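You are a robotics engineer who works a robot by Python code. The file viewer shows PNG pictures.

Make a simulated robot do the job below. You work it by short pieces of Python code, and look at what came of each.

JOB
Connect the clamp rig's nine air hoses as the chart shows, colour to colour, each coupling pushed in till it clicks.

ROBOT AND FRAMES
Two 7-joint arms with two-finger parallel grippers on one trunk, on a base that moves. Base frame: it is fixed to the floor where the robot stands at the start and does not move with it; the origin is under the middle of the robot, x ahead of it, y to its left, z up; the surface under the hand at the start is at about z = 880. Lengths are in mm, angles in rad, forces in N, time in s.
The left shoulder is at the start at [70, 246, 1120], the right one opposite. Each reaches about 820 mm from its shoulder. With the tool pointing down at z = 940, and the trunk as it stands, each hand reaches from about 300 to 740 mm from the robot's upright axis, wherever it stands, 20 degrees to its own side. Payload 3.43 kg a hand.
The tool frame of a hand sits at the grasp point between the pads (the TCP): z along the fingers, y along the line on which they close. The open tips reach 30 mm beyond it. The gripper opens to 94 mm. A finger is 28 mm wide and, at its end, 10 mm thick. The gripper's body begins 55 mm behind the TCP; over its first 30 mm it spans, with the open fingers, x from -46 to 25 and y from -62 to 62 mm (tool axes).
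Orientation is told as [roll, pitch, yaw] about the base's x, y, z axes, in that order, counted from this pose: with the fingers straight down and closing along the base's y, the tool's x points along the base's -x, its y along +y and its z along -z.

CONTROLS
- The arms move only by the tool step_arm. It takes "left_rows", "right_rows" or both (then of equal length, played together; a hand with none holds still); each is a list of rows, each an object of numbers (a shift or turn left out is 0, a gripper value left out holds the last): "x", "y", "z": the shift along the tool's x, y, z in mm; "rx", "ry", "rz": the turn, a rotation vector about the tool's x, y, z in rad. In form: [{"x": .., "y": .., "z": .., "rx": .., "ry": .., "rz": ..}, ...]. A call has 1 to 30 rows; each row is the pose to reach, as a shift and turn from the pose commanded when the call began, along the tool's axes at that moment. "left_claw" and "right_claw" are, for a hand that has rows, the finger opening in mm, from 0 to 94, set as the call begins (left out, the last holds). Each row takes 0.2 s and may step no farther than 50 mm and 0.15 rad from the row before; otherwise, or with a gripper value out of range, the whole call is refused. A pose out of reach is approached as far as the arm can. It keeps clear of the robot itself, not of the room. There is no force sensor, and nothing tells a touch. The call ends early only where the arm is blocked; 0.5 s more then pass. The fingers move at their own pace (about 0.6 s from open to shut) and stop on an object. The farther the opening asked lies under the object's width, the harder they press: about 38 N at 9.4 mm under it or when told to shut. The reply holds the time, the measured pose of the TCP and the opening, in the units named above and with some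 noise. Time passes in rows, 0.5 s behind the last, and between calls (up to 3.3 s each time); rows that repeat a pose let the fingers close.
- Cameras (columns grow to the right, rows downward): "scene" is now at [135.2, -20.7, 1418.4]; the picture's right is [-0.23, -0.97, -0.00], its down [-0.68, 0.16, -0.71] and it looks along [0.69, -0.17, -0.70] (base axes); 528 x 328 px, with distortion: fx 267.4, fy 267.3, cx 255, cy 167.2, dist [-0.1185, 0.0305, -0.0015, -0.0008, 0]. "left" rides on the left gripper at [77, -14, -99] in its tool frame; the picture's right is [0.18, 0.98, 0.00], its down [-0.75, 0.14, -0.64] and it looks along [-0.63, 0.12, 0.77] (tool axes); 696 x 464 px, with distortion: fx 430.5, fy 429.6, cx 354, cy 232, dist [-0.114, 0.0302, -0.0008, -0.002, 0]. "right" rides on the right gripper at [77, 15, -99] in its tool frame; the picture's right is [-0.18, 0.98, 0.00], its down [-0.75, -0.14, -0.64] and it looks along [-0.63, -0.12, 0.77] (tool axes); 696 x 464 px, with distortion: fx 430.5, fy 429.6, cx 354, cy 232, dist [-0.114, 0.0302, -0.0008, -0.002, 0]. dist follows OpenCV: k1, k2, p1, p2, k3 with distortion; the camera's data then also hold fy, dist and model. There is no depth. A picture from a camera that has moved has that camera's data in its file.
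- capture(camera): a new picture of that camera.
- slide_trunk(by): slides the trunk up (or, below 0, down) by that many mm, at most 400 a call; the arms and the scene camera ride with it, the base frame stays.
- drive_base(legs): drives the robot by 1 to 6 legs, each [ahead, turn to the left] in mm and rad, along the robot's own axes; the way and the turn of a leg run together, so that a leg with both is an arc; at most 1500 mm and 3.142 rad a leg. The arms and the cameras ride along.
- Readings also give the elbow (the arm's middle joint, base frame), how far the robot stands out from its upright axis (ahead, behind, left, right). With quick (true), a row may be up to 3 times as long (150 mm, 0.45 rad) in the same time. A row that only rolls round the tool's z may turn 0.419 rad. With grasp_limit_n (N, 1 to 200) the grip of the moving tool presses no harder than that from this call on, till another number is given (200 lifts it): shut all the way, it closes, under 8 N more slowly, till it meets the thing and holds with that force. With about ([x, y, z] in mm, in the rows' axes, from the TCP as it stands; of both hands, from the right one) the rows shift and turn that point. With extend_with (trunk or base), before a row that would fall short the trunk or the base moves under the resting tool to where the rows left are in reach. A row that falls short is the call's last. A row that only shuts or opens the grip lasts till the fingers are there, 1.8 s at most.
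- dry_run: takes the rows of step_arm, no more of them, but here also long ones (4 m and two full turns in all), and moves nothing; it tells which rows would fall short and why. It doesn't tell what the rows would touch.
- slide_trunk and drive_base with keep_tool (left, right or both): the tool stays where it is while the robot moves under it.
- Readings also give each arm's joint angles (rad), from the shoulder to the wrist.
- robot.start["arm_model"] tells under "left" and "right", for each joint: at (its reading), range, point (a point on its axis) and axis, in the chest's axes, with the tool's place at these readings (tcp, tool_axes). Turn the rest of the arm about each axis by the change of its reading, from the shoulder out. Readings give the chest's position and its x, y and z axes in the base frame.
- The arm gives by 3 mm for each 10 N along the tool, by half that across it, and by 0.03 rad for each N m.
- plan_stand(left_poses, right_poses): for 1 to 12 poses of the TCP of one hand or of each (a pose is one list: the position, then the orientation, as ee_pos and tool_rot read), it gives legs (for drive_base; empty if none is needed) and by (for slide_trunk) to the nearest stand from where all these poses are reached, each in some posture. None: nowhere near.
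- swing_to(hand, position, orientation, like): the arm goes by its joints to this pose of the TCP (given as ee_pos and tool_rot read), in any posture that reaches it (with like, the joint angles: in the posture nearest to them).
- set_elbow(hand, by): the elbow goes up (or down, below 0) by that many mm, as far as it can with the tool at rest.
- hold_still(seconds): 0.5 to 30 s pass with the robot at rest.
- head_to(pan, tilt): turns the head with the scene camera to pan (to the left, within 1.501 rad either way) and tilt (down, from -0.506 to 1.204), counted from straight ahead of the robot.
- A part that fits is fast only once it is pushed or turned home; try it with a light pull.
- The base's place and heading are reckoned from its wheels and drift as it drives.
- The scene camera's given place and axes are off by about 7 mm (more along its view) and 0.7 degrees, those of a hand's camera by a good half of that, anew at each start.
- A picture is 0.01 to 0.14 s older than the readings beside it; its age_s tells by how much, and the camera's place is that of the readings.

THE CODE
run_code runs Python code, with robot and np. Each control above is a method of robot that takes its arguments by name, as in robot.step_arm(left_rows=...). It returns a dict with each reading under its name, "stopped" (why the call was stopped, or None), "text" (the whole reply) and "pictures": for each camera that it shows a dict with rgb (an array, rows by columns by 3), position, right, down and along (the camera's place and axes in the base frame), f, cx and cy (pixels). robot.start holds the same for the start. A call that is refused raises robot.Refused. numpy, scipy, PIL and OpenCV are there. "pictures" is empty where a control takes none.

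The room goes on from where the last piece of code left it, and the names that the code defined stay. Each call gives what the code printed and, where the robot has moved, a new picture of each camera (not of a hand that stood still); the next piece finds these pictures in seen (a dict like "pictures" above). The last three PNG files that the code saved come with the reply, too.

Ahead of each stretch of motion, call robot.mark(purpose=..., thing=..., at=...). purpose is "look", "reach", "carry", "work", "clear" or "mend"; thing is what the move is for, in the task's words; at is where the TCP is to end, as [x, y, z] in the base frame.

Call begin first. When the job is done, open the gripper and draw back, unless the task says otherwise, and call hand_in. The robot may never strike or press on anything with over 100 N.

Request:
begin()

```text
The code runs in /workdir/runs/start0.
time_s: 0.0
left_ee_pos: [496.9, 18.2, 1232.0]
left_tool_rot: [0.001, 0.001, 0.0]
left_grip_width: 93.9
left_joint angles: [2.681, -0.105, 0.621, 1.054, 0.49, -2.025, 1.267]
left_elbow: [217.9, 198.2, 1361.6]
right_ee_pos: [387.4, -434.8, 1253.2]
right_tool_rot: [-0.001, -0.002, 0.002]
right_grip_width: 94.4
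right_joint angles: [2.96, -0.202, -0.798, 1.539, 0.92, -1.976, -0.12]
right_elbow: [140.4, -209.7, 1399.1]
trunk travel left (down, up): [-700.0, 140.0]
robot x, y, heading: [1.6, -1.0, 0.0]
stands out: [552.0, 272.0, 309.0, 497.0]
chest position: [0.5, 0.4, 1120.0]
chest axes: [[1.0, 0.0, -0.0001], [0.0, 1.0, 0.0001], [0.0001, -0.0001, 1.0]]
head pan, tilt: [-0.236, 0.778]
at 0 s; pictures: scene, right, left
```

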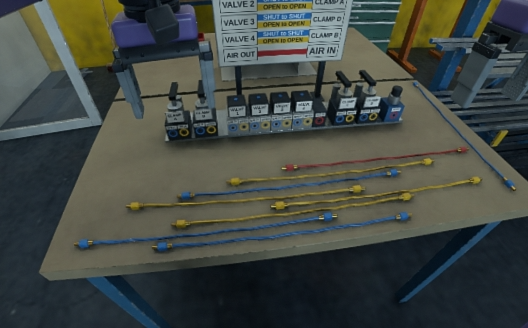

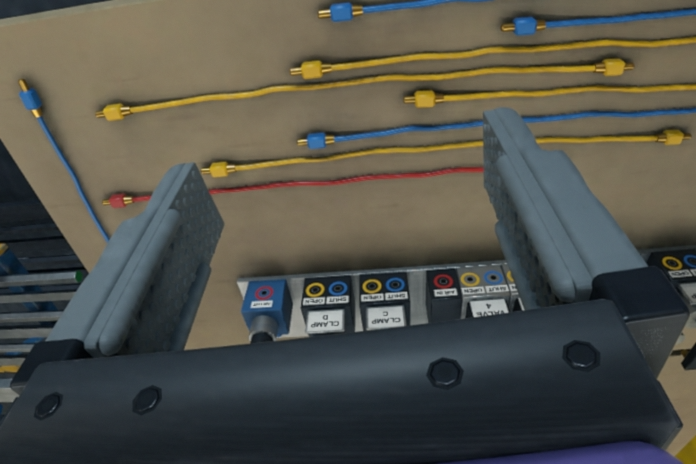

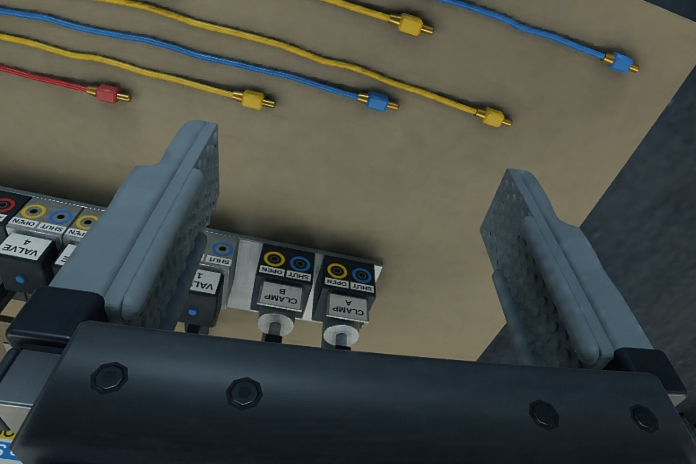

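```python
import os, json
from PIL import Image
print(os.getcwd(), os.listdir('.'))
s=robot.start
for k,v in s.items():
    if k not in('pictures',): print(k, v)
for n,p in s['pictures'].items():
    print(n,{k:v for k,v in p.items() if k!='rgb'})
def sv(a,name,scale=1,box=None):
    im=Image.fromarray(a)
    if box: im=im.crop(box)
    if scale!=1: im=im.resize((int(im.width*scale),int(im.height*scale)),Image.LANCZOS)
    im.save(name)
sv(s['pictures']['scene']['rgb'],'a.png',3)
```

```text
/workdir/runs/start0 ['now.json', '.link', '.new', '.mark', '.shown', 'printed.txt', 'pics']
stopped None
text time_s: 0.0
left_ee_pos: [496.9, 18.2, 1232.0]
left_tool_rot: [0.001, 0.001, 0.0]
left_grip_width: 93.9
left_joint angles: [2.681, -0.105, 0.621, 1.054, 0.49, -2.025, 1.267]
left_elbow: [217.9, 198.2, 1361.6]
right_ee_pos: [387.4, -434.8, 1253.2]
right_tool_rot: [-0.001, -0.002, 0.002]
right_grip_width: 94.4
right_joint angles: [2.96, -0.202, -0.798, 1.539, 0.92, -1.976, -0.12]
right_elbow: [140.4, -209.7, 1399.1]
trunk travel left (down, up): [-700.0, 140.0]
robot x, y, heading: [1.6, -1.0, 0.0]
stands out: [552.0, 272.0, 309.0, 497.0]
chest position: [0.5, 0.4, 1120.0]
chest axes: [[1.0, 0.0, -0.0001], [0.0, 1.0, 0.0001], [0.0001, -0.0001, 1.0]]
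head pan, tilt: [-0.236, 0.778]
time_s 0.0
left_ee_pos [496.9, 18.2, 1232.0]
left_tool_rot [0.001, 0.001, 0.0]
left_grip_width 93.9
left_joint angles [2.681, -0.105, 0.621, 1.054, 0.49, -2.025, 1.267]
left_elbow [217.9, 198.2, 1361.6]
right_ee_pos [387.4, -434.8, 1253.2]
right_tool_rot [-0.001, -0.002, 0.002]
right_grip_width 94.4
right_joint angles [2.96, -0.202, -0.798, 1.539, 0.92, -1.976, -0.12]
right_elbow [140.4, -209.7, 1399.1]
trunk travel left (down, up) [-700.0, 140.0]
robot x, y, heading [1.6, -1.0, 0.0]
stands out [552.0, 272.0, 309.0, 497.0]
chest position [0.5, 0.4, 1120.0]
chest axes [[1.0, 0.0, -0.0001], [0.0, 1.0, 0.0001], [0.0001, -0.0001, 1.0]]
head pan, tilt [-0.236, 0.778]
arm_model {'left': {'at': [2.68135, -0.10524, 0.62186, 1.05348, 0.49114, -2.02476, 1.26641], 'range': [[-1.15192, 2.96706], [-0.40143, 2.56563], [-2.56563, 2.56563], [0.03491, 2.51327], [-2.86234, 2.86234], [-2.86234, 2.86234], [-3.00197, 3.00197]], 'point': [[69.9, 177.2, 0.1], [69.9, 246.4, 0.0], [108.2, 237.3, 77.4], [218.5, 198.8, 245.7], [308.2, 145.2, 283.3], [496.5, 18.8, 301.3], [496.5, 18.8, 246.3]], 'axis': [[0.0, -1.0, 0.0001], [-0.896, 0.0, 0.444], [-0.4416, 0.1049, -0.8911], [0.5599, 0.8083, -0.1823], [-0.8277, 0.5555, -0.0793], [-0.8264, -0.2596, 0.4998], [-0.0006, 0.0003, 1.0]], 'slides': [False, False, False, False, False, False, False], 'tcp': [496.6, 18.8, 111.3], 'tool_axes': [[-1.0, -0.0002, -0.0006], [-0.0002, 1.0, -0.0003], [0.0006, -0.0003, -1.0]]}, 'right': {'at': [2.96008, -0.20298, -0.79796, 1.53903, 0.92049, -1.97536, -0.12113], 'range': [[-1.15192, 2.96706], [-0.40143, 2.56563], [-2.56563, 2.56563], [0.03491, 2.51327], [-2.86234, 2.86234], [-2.86234, 2.86234], [-3.00197, 3.00197]], 'point': [[69.9, -176.9, 0.1], [69.9, -246.2, 0.1], [85.2, -228.6, 83.8],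 [142.2, -208.6, 279.5], [223.6, -276.3, 313.1], [386.9, -434.2, 323.7], [386.9, -434.3, 268.7]], 'axis': [[0.0, -1.0, 0.0001], [0.9836, 0.0, -0.1804], [0.1767, 0.2017, 0.9634], [0.6789, 0.6837, -0.2676], [0.7179, -0.6945, 0.0467], [-0.1029, -0.8601, -0.4997], [0.0015, -0.0008, -1.0]], 'slides': [False, False, False, False, False, False, False], 'tcp': [387.1, -434.4, 133.7], 'tool_axes': [[-1.0, -0.001, -0.0015], [-0.001, 1.0, -0.0008], [0.0015, -0.0008, -1.0]]}}
scene {'position': array([ 135.2,  -20.7, 1418.4]), 'right': array([-2.342e-01, -9.722e-01, -1.000e-04]), 'down': array([-0.6827,  0.1645, -0.7119]), 'along': array([ 0.6921, -0.1666, -0.7023]), 'f': 267.4, 'cx': 255.0, 'cy': 167.2, 'fy': 267.3, 'dist': array([-0.1185,  0.0305, -0.0015, -0.0008,  0.    ]), 'model': 'radial', 'age_s': 0.03}
right {'position': array([ 309.9, -419.6, 1352.2]), 'right': array([ 1.829e-01,  9.831e-01, -6.000e-04]), 'down': array([ 0.7525, -0.1396,  0.6436]), 'along': array([ 0.6326, -0.1182, -0.7653]), 'f': 430.5, 'cx': 354.0, 'cy': 232.0, 'fy': 429.6, 'dist': array([-0.114 ,  0.0302, -0.0008, -0.002 ,  0.    ]), 'model': 'radial', 'age_s': 0.048}
left {'position': array([ 421.8,    3.2, 1330.7]), 'right': array([-1.846e-01,  9.829e-01,  8.000e-04]), 'down': array([0.7535, 0.141 , 0.6422]), 'along': array([ 0.631 ,  0.1192, -0.7665]), 'f': 430.5, 'cx': 354.0, 'cy': 232.0, 'fy': 429.6, 'dist': array([-0.114 ,  0.0302, -0.0008, -0.002 ,  0.    ]), 'model': 'radial', 'age_s': 0.047}
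at 0 s; pictures: a.png
```

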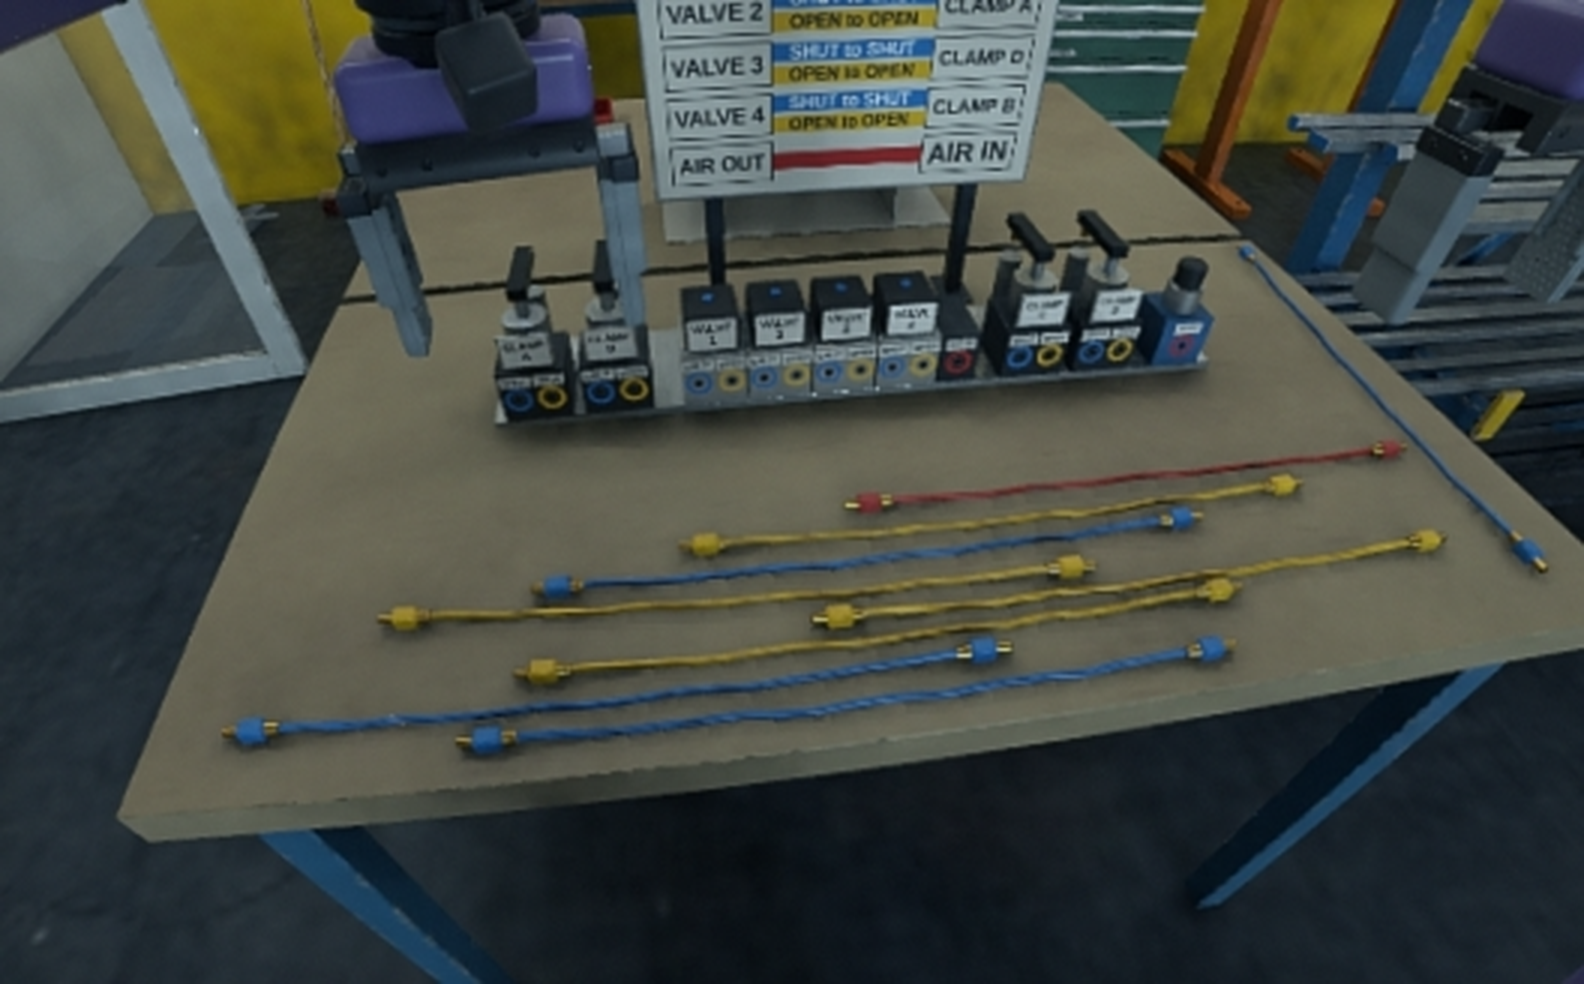

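```python
robot.mark(purpose="look", thing="chart", at=[496.9,18.2,1232.0])
r=robot.head_to(pan=-0.25,tilt=0.5)
print(r['text'])
c=robot.capture(camera='scene')
print(c.keys())
P1=c['pictures']['scene']
sv(P1['rgb'],'a.png',3)
sv(s['pictures']['right']['rgb'],'b.png',2)
sv(s['pictures']['left']['rgb'],'c.png',2)
```

```text
time_s: 1.2
left_ee_pos: [496.9, 18.2, 1232.0]
left_tool_rot: [0.001, 0.001, 0.0]
left_grip_width: 93.9
left_joint angles: [2.681, -0.105, 0.621, 1.054, 0.49, -2.025, 1.267]
left_elbow: [217.9, 198.2, 1361.6]
right_ee_pos: [387.4, -434.8, 1253.2]
right_tool_rot: [-0.001, -0.002, 0.002]
right_grip_width: 94.4
right_joint angles: [2.96, -0.202, -0.798, 1.539, 0.92, -1.976, -0.12]
right_elbow: [140.4, -209.7, 1399.1]
trunk travel left (down, up): [-700.0, 140.0]
robot x, y, heading: [1.6, -1.0, 0.0]
stands out: [552.0, 272.0, 309.0, 497.0]
chest position: [0.5, 0.4, 1120.0]
chest axes: [[1.0, 0.0, -0.0001], [0.0, 1.0, 0.0001], [0.0001, -0.0001, 1.0]]
head pan, tilt: [-0.251, 0.499]
dict_keys(['stopped', 'text', 'taken', 'pictures'])
at 1 s; pictures: scene, a.png, b.png, c.png
```

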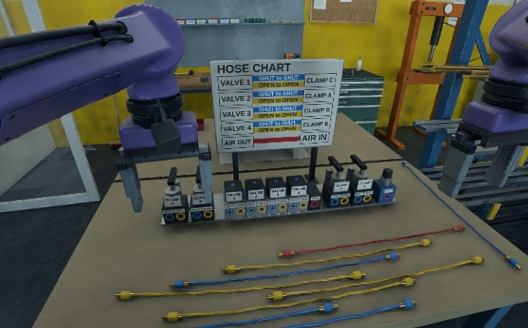

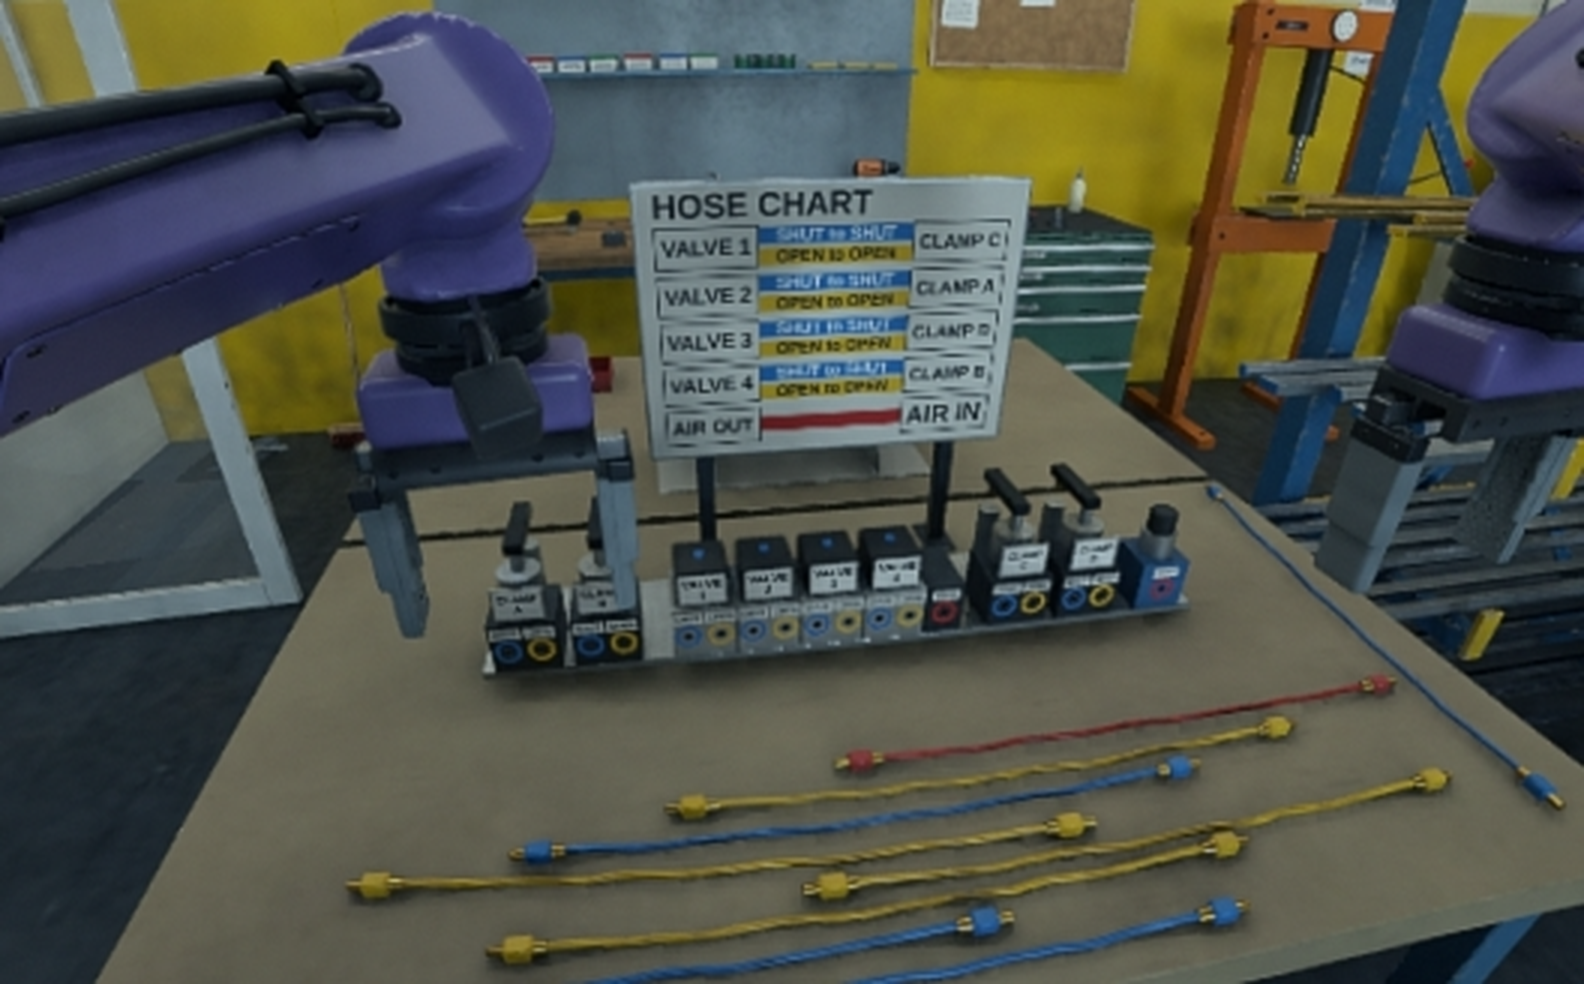

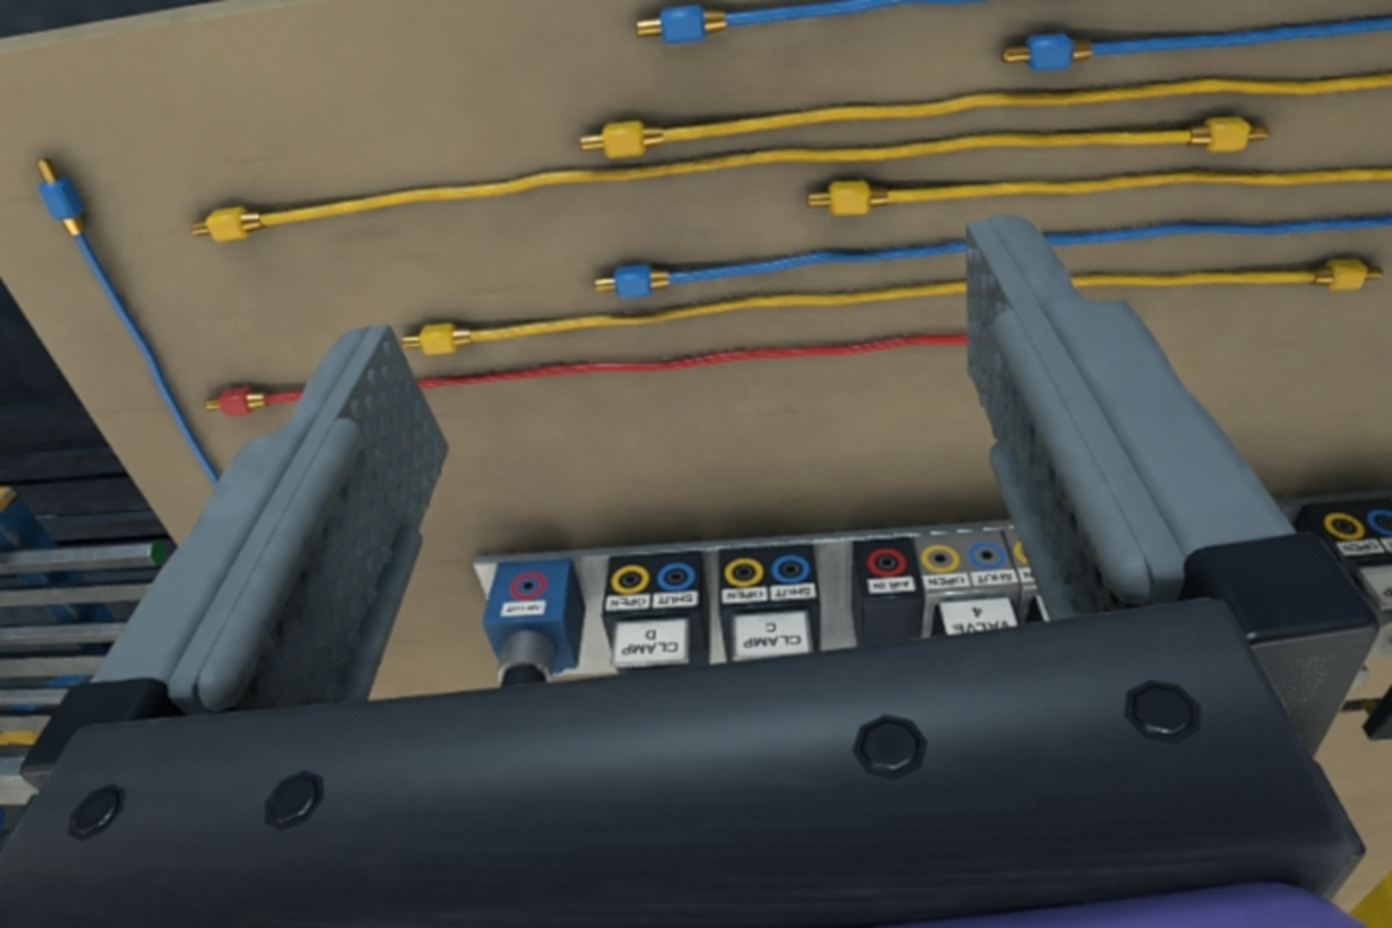

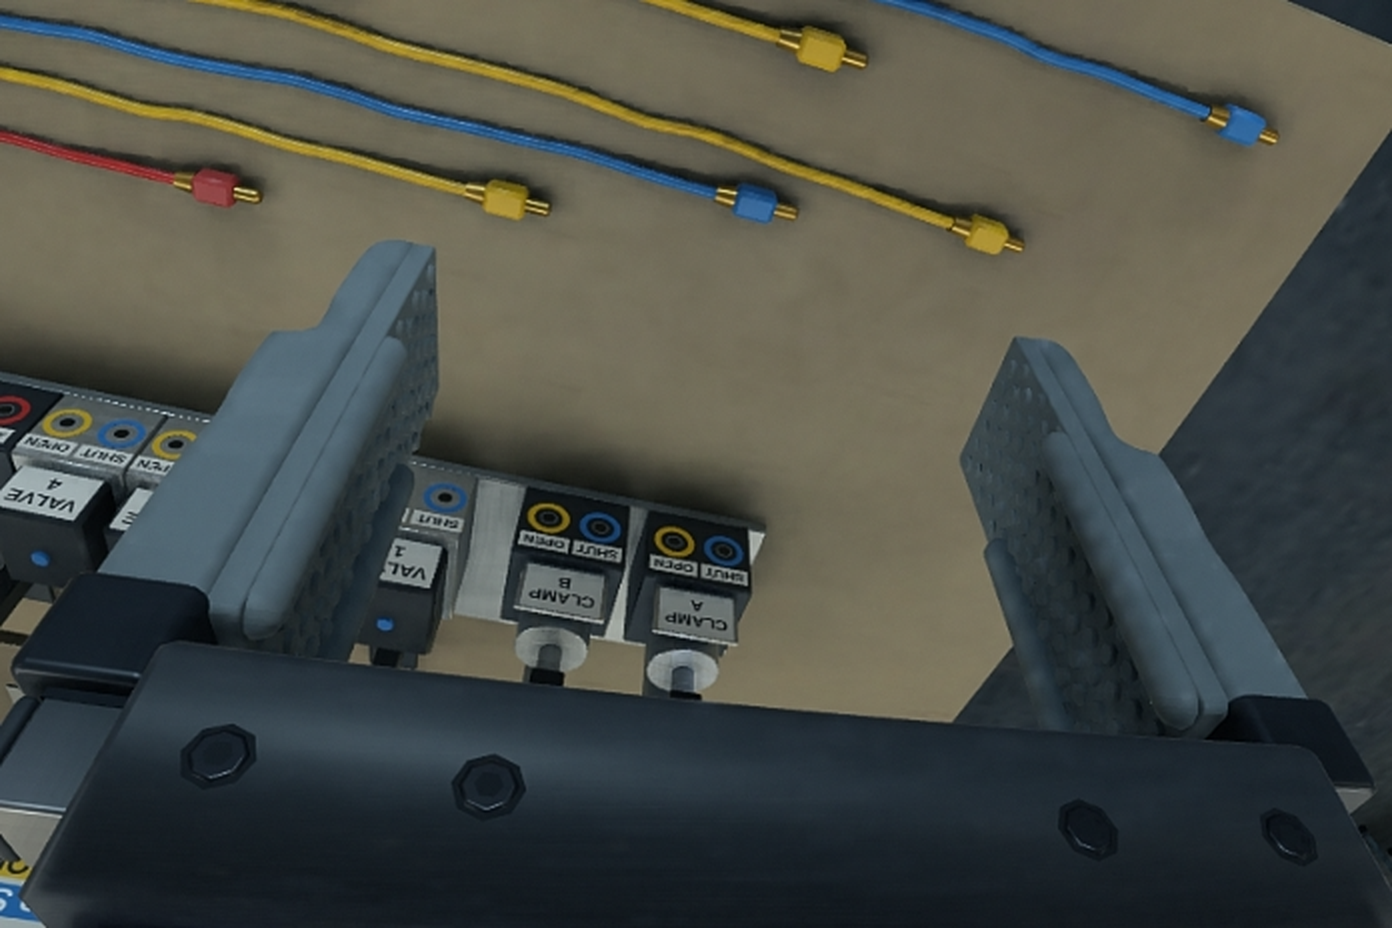

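```python
import cv2
from scipy.spatial.transform import Rotation as Rot
np.set_printoptions(precision=2,suppress=True,linewidth=150)
def K(p): return np.array([[p['f'],0,p['cx']],[0,p['fy'],p['cy']],[0,0,1.]])
def Rc(p):
    R=np.array([p['right'],p['down'],p['along']]).T
    u,_,vt=np.linalg.svd(R); return u@vt
def ray(p,uv):
    x=cv2.undistortPointsIter(np.array(uv,float).reshape(-1,1,2),K(p),np.array(p['dist']),None,None,(3,50,1e-9)).reshape(-1,2)
    d=np.c_[x,np.ones(len(x))]@Rc(p).T
    d/=np.linalg.norm(d,axis=1)[:,None]
    return d[0] if np.ndim(uv)==1 else d
def proj(p,X):
    X=np.array(X,float); Y=(X.reshape(-1,3)-p['position'])@Rc(p)
    uv=cv2.projectPoints(Y,np.zeros(3),np.zeros(3),K(p),np.array(p['dist']))[0].reshape(-1,2)
    return uv[0] if X.ndim==1 else uv
def onz(p,uv,z):
    d=ray(p,uv); t=(z-p['position'][2])/d[...,2]
    return p['position']+d*(t[...,None] if np.ndim(t) else t)
def tri(obs):
    A=np.zeros((3,3));b=np.zeros(3)
    for p,uv in obs:
        d=ray(p,uv);M=np.eye(3)-np.outer(d,d);A+=M;b+=M@p['position']
    X=np.linalg.solve(A,b)
    return X,[np.round(proj(p,X)-uv,1) for p,uv in obs]
S0=s['pictures']['scene'];R0=s['pictures']['right'];L0=s['pictures']['left']
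def grid(p,box,scale,name,step=10):
    a=p['rgb'] if isinstance(p,dict) else p
    x0,y0,x1,y1=box
    im=cv2.resize(a[y0:y1,x0:x1],None,fx=scale,fy=scale,interpolation=cv2.INTER_CUBIC)
    im=np.ascontiguousarray(im)
    for x in range((x0+step-1)//step*step,x1,step):
        X=int((x-x0+.5)*scale); cv2.line(im,(X,0),(X,8),(255,255,255),1)
        if x%(2*step)==0: cv2.putText(im,str(x),(X-12,20),0,0.4,(255,255,255),1)
    for y in range((y0+step-1)//step*step,y1,step):
        Y=int((y-y0+.5)*scale); cv2.line(im,(0,Y),(8,Y),(255,255,255),1)
        if y%(2*step)==0: cv2.putText(im,str(y),(10,Y+4),0,0.4,(255,255,255),1)
    Image.fromarray(im).save(name)
grid(S0,(155,0,415,150),6,'a.png')
grid(R0,(230,250,530,350),5,'b.png')
grid(L0,(170,215,400,360),6,'c.png')
```

```text
at 1 s; pictures: a.png, b.png, c.png
```

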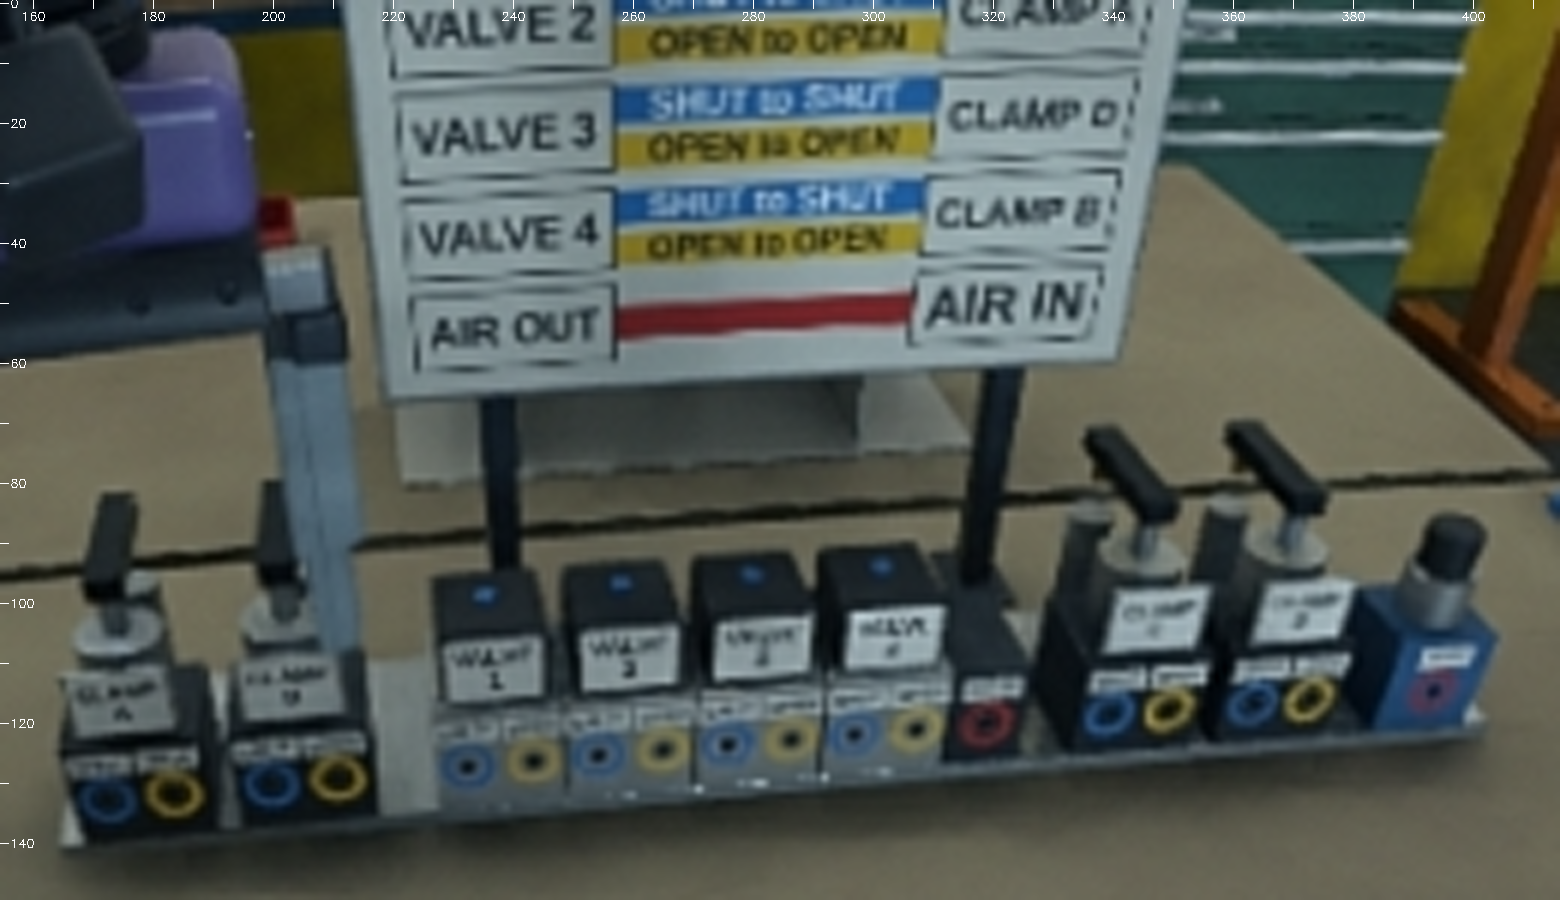

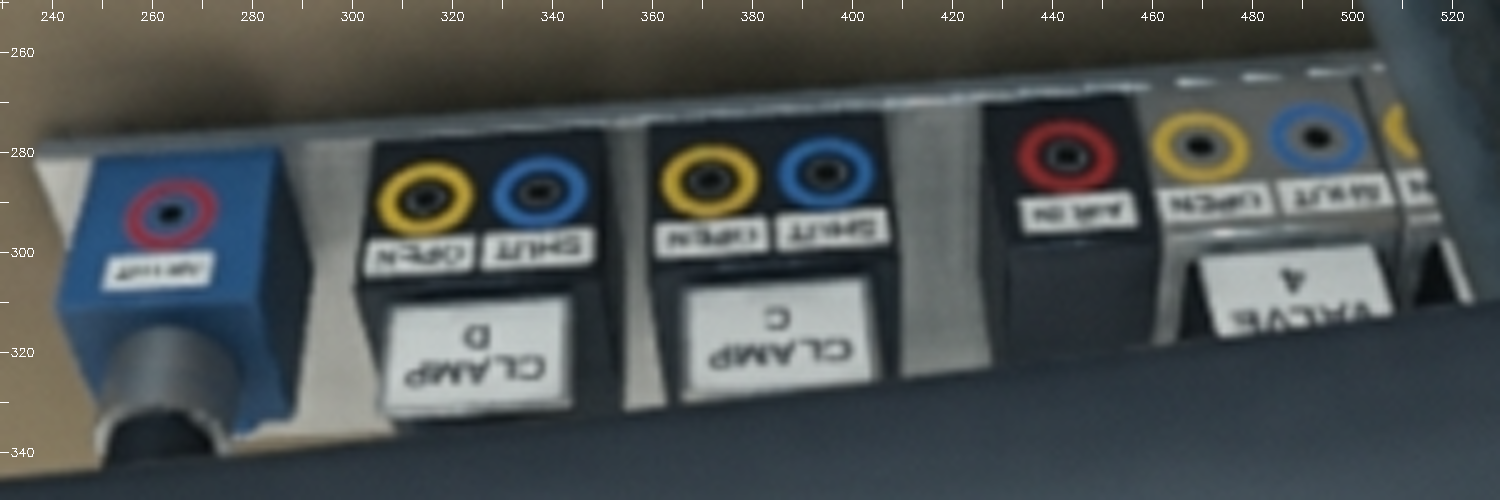

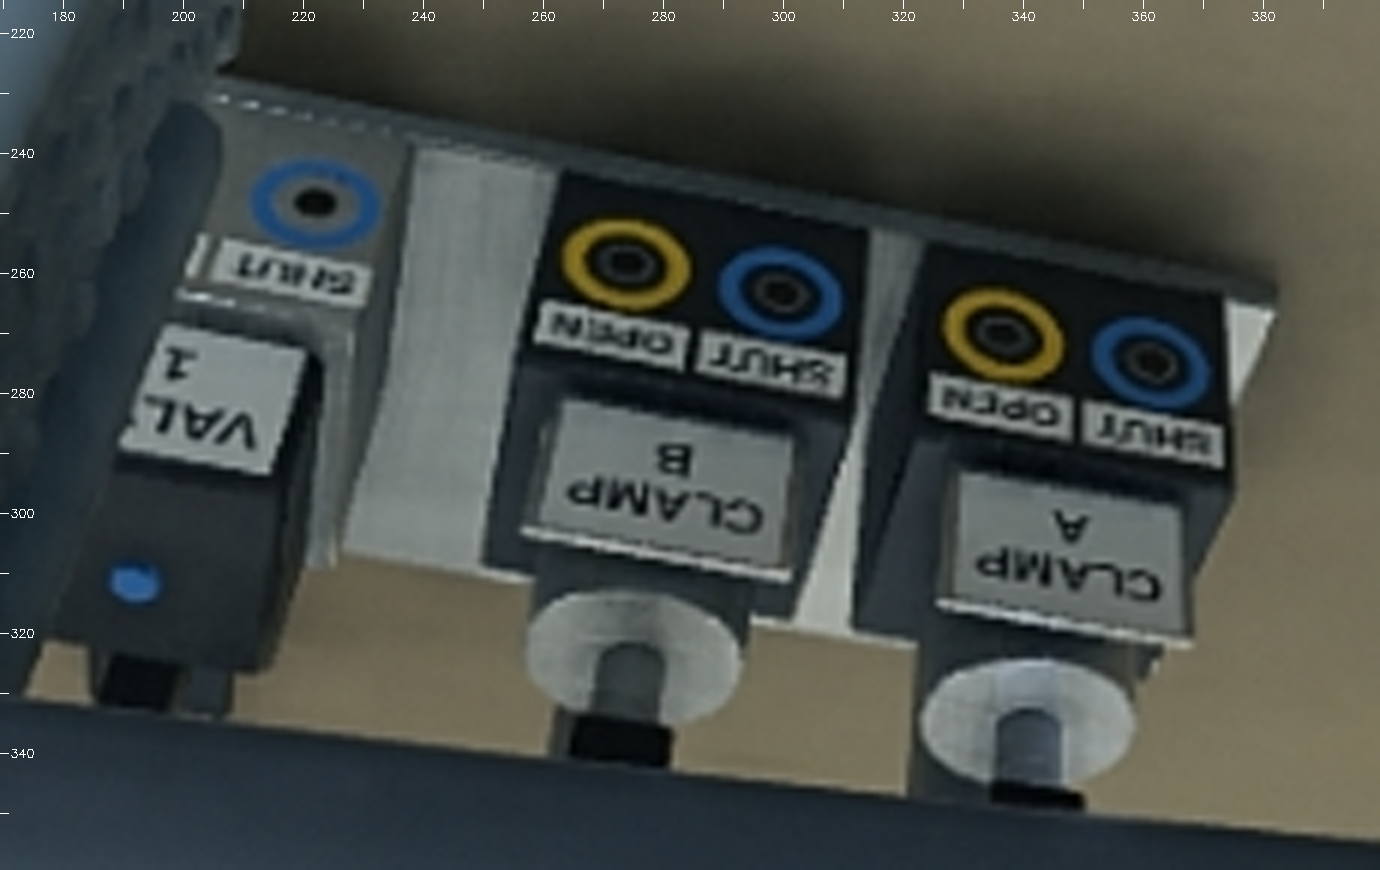

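```python
def g(x0,y0,sc): return lambda X,Y:np.array([x0+X/sc-.5,y0+Y/sc-.5])
gs=g(155,0,6);gr=g(230,250,5);gl=g(170,215,6);g2=g(0,0,2);g3=g(0,0,3)
names=['As','Ao','Bs','Bo','1s','1o','2s','2o','3s','3o','4s','4o','IN','Cs','Co','Ds','Do','OUT']
ps=dict(zip(names,[gs(*x) for x in [(108,800),(176,793),(272,785),(339,778),(468,766),(533,761),(598,755),(663,750),(728,745),(791,740),(854,735),(917,730),(986,722),(1108,713),(1169,708),(1251,703),(1310,699),(1434,691)]]))
pr=dict(zip(['OUT','Do','Ds','Co','Cs','IN','4o','4s'],[gr(*x) for x in [(171,214),(426,199),(540,191),(710,180),(826,172),(1067,156),(1200,146),(1318,137)]]))
pr['Bo']=g2(1342,526)
pl=dict(zip(['1s','Bo','Bs','Ao','As'],[gl(*x) for x in [(316,203),(626,263),(781,293),(1002,334),(1151,363)]]))
pl.update({'IN':g2(8,410),'4o':g2(67,422),'4s':g2(121,434),'3o':g2(176,444)})
for n in names:
    o=[(S0,ps[n])]
    if n in pr:o.append((R0,pr[n]))
    if n in pl:o.append((L0,pl[n]))
    if len(o)>1: print(n,*tri(o))
    if len(o)==3: print('   LR',*tri(o[1:]))
# couplings (body centres)
cs={'rL':(868,503),'rR':(1386,449),'y1L':(704,545),'y1R':(1282,485),'b1L':(554,586),'b1R':(1181,518),'y2L':(403,618),'y2R':(1072,567),'y3L':(837,616),'y3R':(1427,541),'y4L':(541,671),'y4R':(1219,590),'b2L':(250,731),'b2R':(984,650),'b3L':(486,740),'b3R':(1211,650),'b4N':(1527,552),'b4F':(1246,254)}
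cr={'rR':(235,402),'y1R':(436,339),'y1L':(1347,274),'b1R':(631,281),'y2R':(849,197),'y3R':(225,224),'y3L':(1228,133),'y4R':(622,139),'b2R':(1051,51),'b3R':(683,23),'b4N':(60,199)}
cl={'rL':(214,187),'y1L':(505,199),'b1L':(755,203),'y2L':(987,235),'y4L':(820,50),'b2L':(1243,125)}
for n in cs:
    o=[(S0,g3(*cs[n]))]
    if n in cr:o.append((R0,g2(*cr[n])))
    if n in cl:o.append((L0,g2(*cl[n])))
    print(n,onz(S0,o[0][1],888),[onz(p,u,888) for p,u in o[1:]], tri(o) if len(o)>1 else '')
```

```text
As [814.75  79.17 935.77] [array([-2.8, -0.3]), array([-6. , -2.2])]
Ao [819.16  46.37 929.62] [array([-2.9,  0. ]), array([-6.4, -1.7])]
Bs [833.4   -2.06 913.64] [array([-2.6,  0.5]), array([-6.2, -0.6])]
Bo [811.58 -35.77 927.03] [array([-2.9,  0.7]), array([-0. ,  3.2]), array([-6. , -3.8])]
   LR [820.84 -27.77 917.81] [array([0.1, 2.5]), array([ 0.8, -2.7])]
1s [ 845.71 -109.32  895.63] [array([-2. ,  1.1]), array([-5.4,  1.1])]
3o [ 845.37 -299.1   881.56] [array([-1. ,  1.2]), array([-3.5,  1.8])]
4s [ 791.66 -305.51  924.04] [array([-3.2,  0.4]), array([-1.7,  3.6]), array([-5.9, -5.6])]
   LR [ 798.39 -301.16  918.04] [array([0.1, 3.4]), array([ 1.3, -3.8])]
4o [ 789.27 -340.18  923.23] [array([-3.4,  0.4]), array([-1.9,  3.5]), array([-6.3, -5.4])]
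   LR [ 796.12 -336.03  917.02] [array([0.1, 3.2]), array([ 1.2, -3.6])]
IN [ 787.89 -379.14  922.11] [array([-3.6,  0.8]), array([-2. ,  3.8]), array([-7.2, -5.3])]
   LR [ 795.19 -375.26  914.84] [array([0.1, 3.2]), array([ 1.3, -3.6])]
Cs [ 754.06 -444.34  942.22] [array([0.1, 0.4]), array([0.3, 1. ])]
Co [ 747.43 -476.21  945.49] [array([0.1, 0.4]), array([0.3, 0.8])]
Ds [ 743.03 -523.49  945.26] [array([0.1, 0.3]), array([0.2, 0.6])]
Do [ 735.69 -554.24  949.06] [array([0. , 0.1]), array([0.1, 0.2])]
OUT [ 724.   -623.97  953.16] [array([-0. , -0.1]), array([-0.1, -0.2])]
rL [ 635.59 -239.69  888.  ] [array([ 640.89, -230.16,  888.  ])] (array([ 652.71, -244.74,  867.33]), [array([-0.9,  0.8]), array([-3. ,  0.8])])
rR [ 580.06 -822.53  888.  ] [array([ 579.21, -799.59,  888.  ])] (array([ 556.61, -773.37,  920.61]), [array([-0.9, -0.8]), array([-1.8, -2.2])])
y1L [619.08 -79.66 888.  ] [array([612.7 , -67.31, 888.  ]), array([622.22, -70.57, 888.  ])] (array([613.3 , -73.18, 895.15]), [array([-2.2,  0.2]), array([-1.4,  3.8]), array([-3.4, -5.6])])
y1R [ 560.1  -660.62  888.  ] [array([ 559.27, -642.26,  888.  ])] (array([ 543.14, -630.75,  912.9 ]), [array([-0.6, -0.7]), array([-1.2, -1.9])])
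b1L [601.91  54.75 888.  ] [array([600.31,  62.42, 888.  ])] (array([598.42,  57.98, 892.37]), [array([-1.5,  0.2]), array([-3.5, -0.8])])
b1R [ 545.13 -526.22  888.  ] [array([ 543.07, -510.8 ,  888.  ])] (array([ 531.43, -507.23,  908.  ]), [array([-0.3, -0.4]), array([-0.6, -1.2])])
y2L [595.35 182.87 888.  ] [array([593.02, 193.63, 888.  ])] (array([587.26, 183.39, 899.81]), [array([-2. , -0.3]), array([-4. , -1.9])])
y2R [ 515.82 -390.9   888.  ] [array([ 513.42, -377.26,  888.  ])] (array([ 504.97, -379.15,  904.8 ]), [array([-0.2, -0.3]), array([-0.4, -0.9])])
y3L [ 514.99 -172.08  888.  ] [array([ 509.07, -162.94,  888.  ])] (array([ 505.17, -168.85,  899.84]), [array([0.2, 0.4]), array([0.4, 1. ])])
y3R [ 455.89 -756.16  888.  ] [array([ 458.96, -737.45,  888.  ])] (array([ 447.26, -724.08,  910.01]), [array([-1.6, -1.1]), array([-3.4, -3.4])])
y4L [516.5   69.78 888.  ] [array([516.55,  76.63, 888.  ])] (array([516.3 ,  73.07, 888.78]), [array([-1.5,  0.1]), array([-3.4, -0.8])])
y4R [ 458.31 -507.96  888.  ] [array([ 458.19, -495.19,  888.  ])] (array([ 451.07, -493.32,  903.62]), [array([-0.6, -0.6]), array([-1.1, -1.8])])
b2L [508.51 294.96 888.  ] [array([503.78, 306.55, 888.  ])] (array([499.8 , 290.58, 903.73]), [array([-2. , -0.5]), array([-3.8, -2.2])])
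b2R [ 453.45 -277.04  888.  ] [array([ 450.38, -265.61,  888.  ])] (array([ 445.77, -270.36,  901.68]), [array([-0.1, -0.2]), array([-0.2, -0.4])])
b3L [463.87 113.17 888.  ] [] 
b3R [ 404.49 -461.63  888.  ] [array([ 405.88, -450.77,  888.  ])] (array([ 400.87, -450.86,  900.25]), [array([-0.8, -0.8]), array([-1.4, -2.4])])
b4N [ 416.83 -849.99  888.  ] [array([ 422.3 , -829.49,  888.  ])] (array([ 411.75, -815.1 ,  907.92]), [array([-2.5, -1.2]), array([-5.4, -4.1])])
b4F [1002.09 -962.5   888.  ] []
at 1 s; pictures: none, as the robot has not moved
```

```python
from scipy.optimize import least_squares
def corr(p,e):
    q=dict(p);R=Rc(p)
    q['position']=p['position']+R@e[:3]
    R2=R@Rot.from_rotvec(e[3:]).as_matrix()
    q['right'],q['down'],q['along']=R2.T
    return q
cn=list(cs)
def unpack(x):
    e=x[:18].reshape(3,6)*np.array([1,1,1,.001,.001,.001]);zc=x[18];o=x[19:22];yaw=x[22];u=x[23:41];c=x[41:].reshape(-1,2)
    return e,zc,o,yaw,u,c
def res(x):
    e,zc,o,yaw,u,c=unpack(x)
    S,R,L=corr(S0,e[0]),corr(R0,e[1]),corr(L0,e[2])
    U=np.array([-np.sin(yaw),np.cos(yaw),0]);out=[]
    for i,n in enumerate(names):
        X=o+U*u[i]
        out+=list((proj(S,X)-ps[n])/.3)
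        if n in pr: out+=list((proj(R,X)-pr[n])/.3)
        if n in pl: out+=list((proj(L,X)-pl[n])/.3)
    for i,n in enumerate(cn):
        X=np.r_[c[i],zc]
        out+=list((proj(S,X)-g3(*cs[n]))/.5)
        if n in cr: out+=list((proj(R,X)-g2(*cr[n]))/.6)
        if n in cl: out+=list((proj(L,X)-g2(*cl[n]))/.6)
    out+=list(e[0]/[5,5,7,.008,.008,.008])+list(e[1]/[3,3,4,.005,.005,.005])+list(e[2]/[3,3,4,.005,.005,.005])
    out+=[(zc-890)/4,u[0]]
    return np.array(out)
x0=np.r_[np.zeros(18),890,820,80,925,-.1,-np.linspace(0,700,18),np.array([onz(S0,g3(*cs[n]),890)[:2] for n in cn]).ravel()]
f=least_squares(res,x0);e,zc,o,yaw,u,c=unpack(f.x)
print(f.cost,len(f.fun));print(f.x[:18].reshape(3,6));print(zc,o,yaw);print(u,np.diff(u))
U=np.array([-np.sin(yaw),np.cos(yaw),0]);V=np.array([np.cos(yaw),np.sin(yaw),0])
for n,cc in zip(cn,c): d=np.r_[cc,0]-o;print(n,cc,round(d@U),round(d@V))
Sc,Rcc,Lc=corr(S0,e[0]),corr(R0,e[1]),corr(L0,e[2]);P1c=corr(P1,e[0]);e0=e.copy()
for uv in [(120,817),(1583,625),(1245,238),(343,300),(800,735)]:
    X=onz(Sc,g3(*uv),zc-10);print('table',X,(X-o)@U,(X-o)@V)
o0,U0,V0,u0,c0=o.copy(),U.copy(),V.copy(),u.copy(),dict(zip(cn,c.copy()))
def onplane(p,uv,X0,n):
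    d=ray(p,uv);return p['position']+d*((X0-p['position'])@n)/(d@n)
def uvz(X): return np.array([(X-o0)@U0,(X-o0)@V0,X[2]])
print('face plane pts')
for nm,uv in [('Btop',(855,400)),('Bbot',(866,230)),('plate',(1275,305))]:
    print(nm,uvz(onplane(Lc,gl(*uv),o0,V0)))
for nm,a,b in [('A label tl',(180,730),(950,470)),('A label top',(172,668),(938,603)),('V1 dot',(485,594),(135,582)),('A cyl top',(118,635),(1028,722))]:
    X,r_=tri([(Sc,gs(*a)),(Lc,gl(*b))]);print(nm,uvz(X),r_)
for nm,a,b in [('C label top',(1207,586),(680,395)),('D label top',(1353,580),(385,415))]:
    X,r_=tri([(Sc,gs(*a)),(Rcc,gr(*b))]);print(nm,uvz(X),r_)
```

```text
28.18972422777246 162
[[  3.88  -4.72   0.18 -10.07 -18.81  -7.1 ]
 [ -0.27   1.39   1.54  -4.78  -0.08  -0.59]
 [  2.61  -2.41  -0.32   2.4   -8.02   7.56]]
889.9801654692158 [827.89  87.29 920.47] -0.08625730497458749
[  -0.    -34.61  -84.45 -119.05 -186.2  -220.46 -254.64 -289.03 -323.73 -357.85 -392.13 -426.69 -464.8  -536.13 -570.58 -620.83 -655.26 -733.01] [-34.61 -49.85 -34.6  -67.15 -34.26 -34.18 -34.39 -34.69 -34.12 -34.28 -34.57 -38.11 -71.33 -34.45 -50.25 -34.44 -77.74]
rL [ 633.23 -229.05] -332 -167
rR [ 583.47 -799.95] -905 -167
y1L [615.94 -70.09] -175 -198
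y1R [ 563.11 -642.83] -750 -201
b1L [596.16  61.91] -45 -229
b1R [ 546.79 -511.64] -621 -228
y2L [590.03 191.64] 83 -246
y2R [ 516.85 -378.69] -491 -270
y3L [ 512.74 -164.55] -278 -292
y3R [ 462.72 -737.82] -853 -293
y4L [513.04  76.65] -38 -313
y4R [ 461.84 -496.06] -613 -314
b2L [502.77 304.2 ] 188 -343
b2R [ 453.83 -267.62] -386 -342
b3L [459.64 120.07] 1 -370
b3R [ 409.38 -451.88] -573 -371
b4N [ 426.07 -829.65] -948 -321
b4F [ 992.94 -919.89] -989 251
table [451.86 395.89 879.98] 275.0522390258817 -401.22099259645944
table [ 346.42 -819.35  879.98] -944.7478588639915 -401.5756385304365
table [1054.37 -969.43  879.98] -1033.279009192738 316.67355344322226
table [1169.32  336.42  879.98] 277.61538012192693 318.70316304430276
table [ 420.36 -108.9   879.98] -230.57046381344836 -389.11329829489375
face plane pts
Btop [-65.67   0.   948.34]
Bbot [-67.13  -0.   895.17]
plate [ 30.71   0.   893.77]
A label tl [-41.12  18.66 946.27] [array([-0.1,  0. ]), array([-0.2, -0. ])]
A label top [-42.37  22.01 981.24] [array([-0.4,  0.1]), array([-1., -0.])]
V1 dot [-202.94   40.05  997.47] [array([-0.,  0.]), array([-0.1,  0.1])]
A cyl top [-14.43  52.06 985.02] [array([-0.1,  0. ]), array([-0.3, -0. ])]
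C label top [-581.52   13.24  988.67] [array([0. , 0.2]), array([0.1, 0.5])]
D label top [-663.3     8.88  991.48] [array([-0. , -0.2]), array([-0.1, -0.4])]
at 1 s; pictures: none, as the robot has not moved
```

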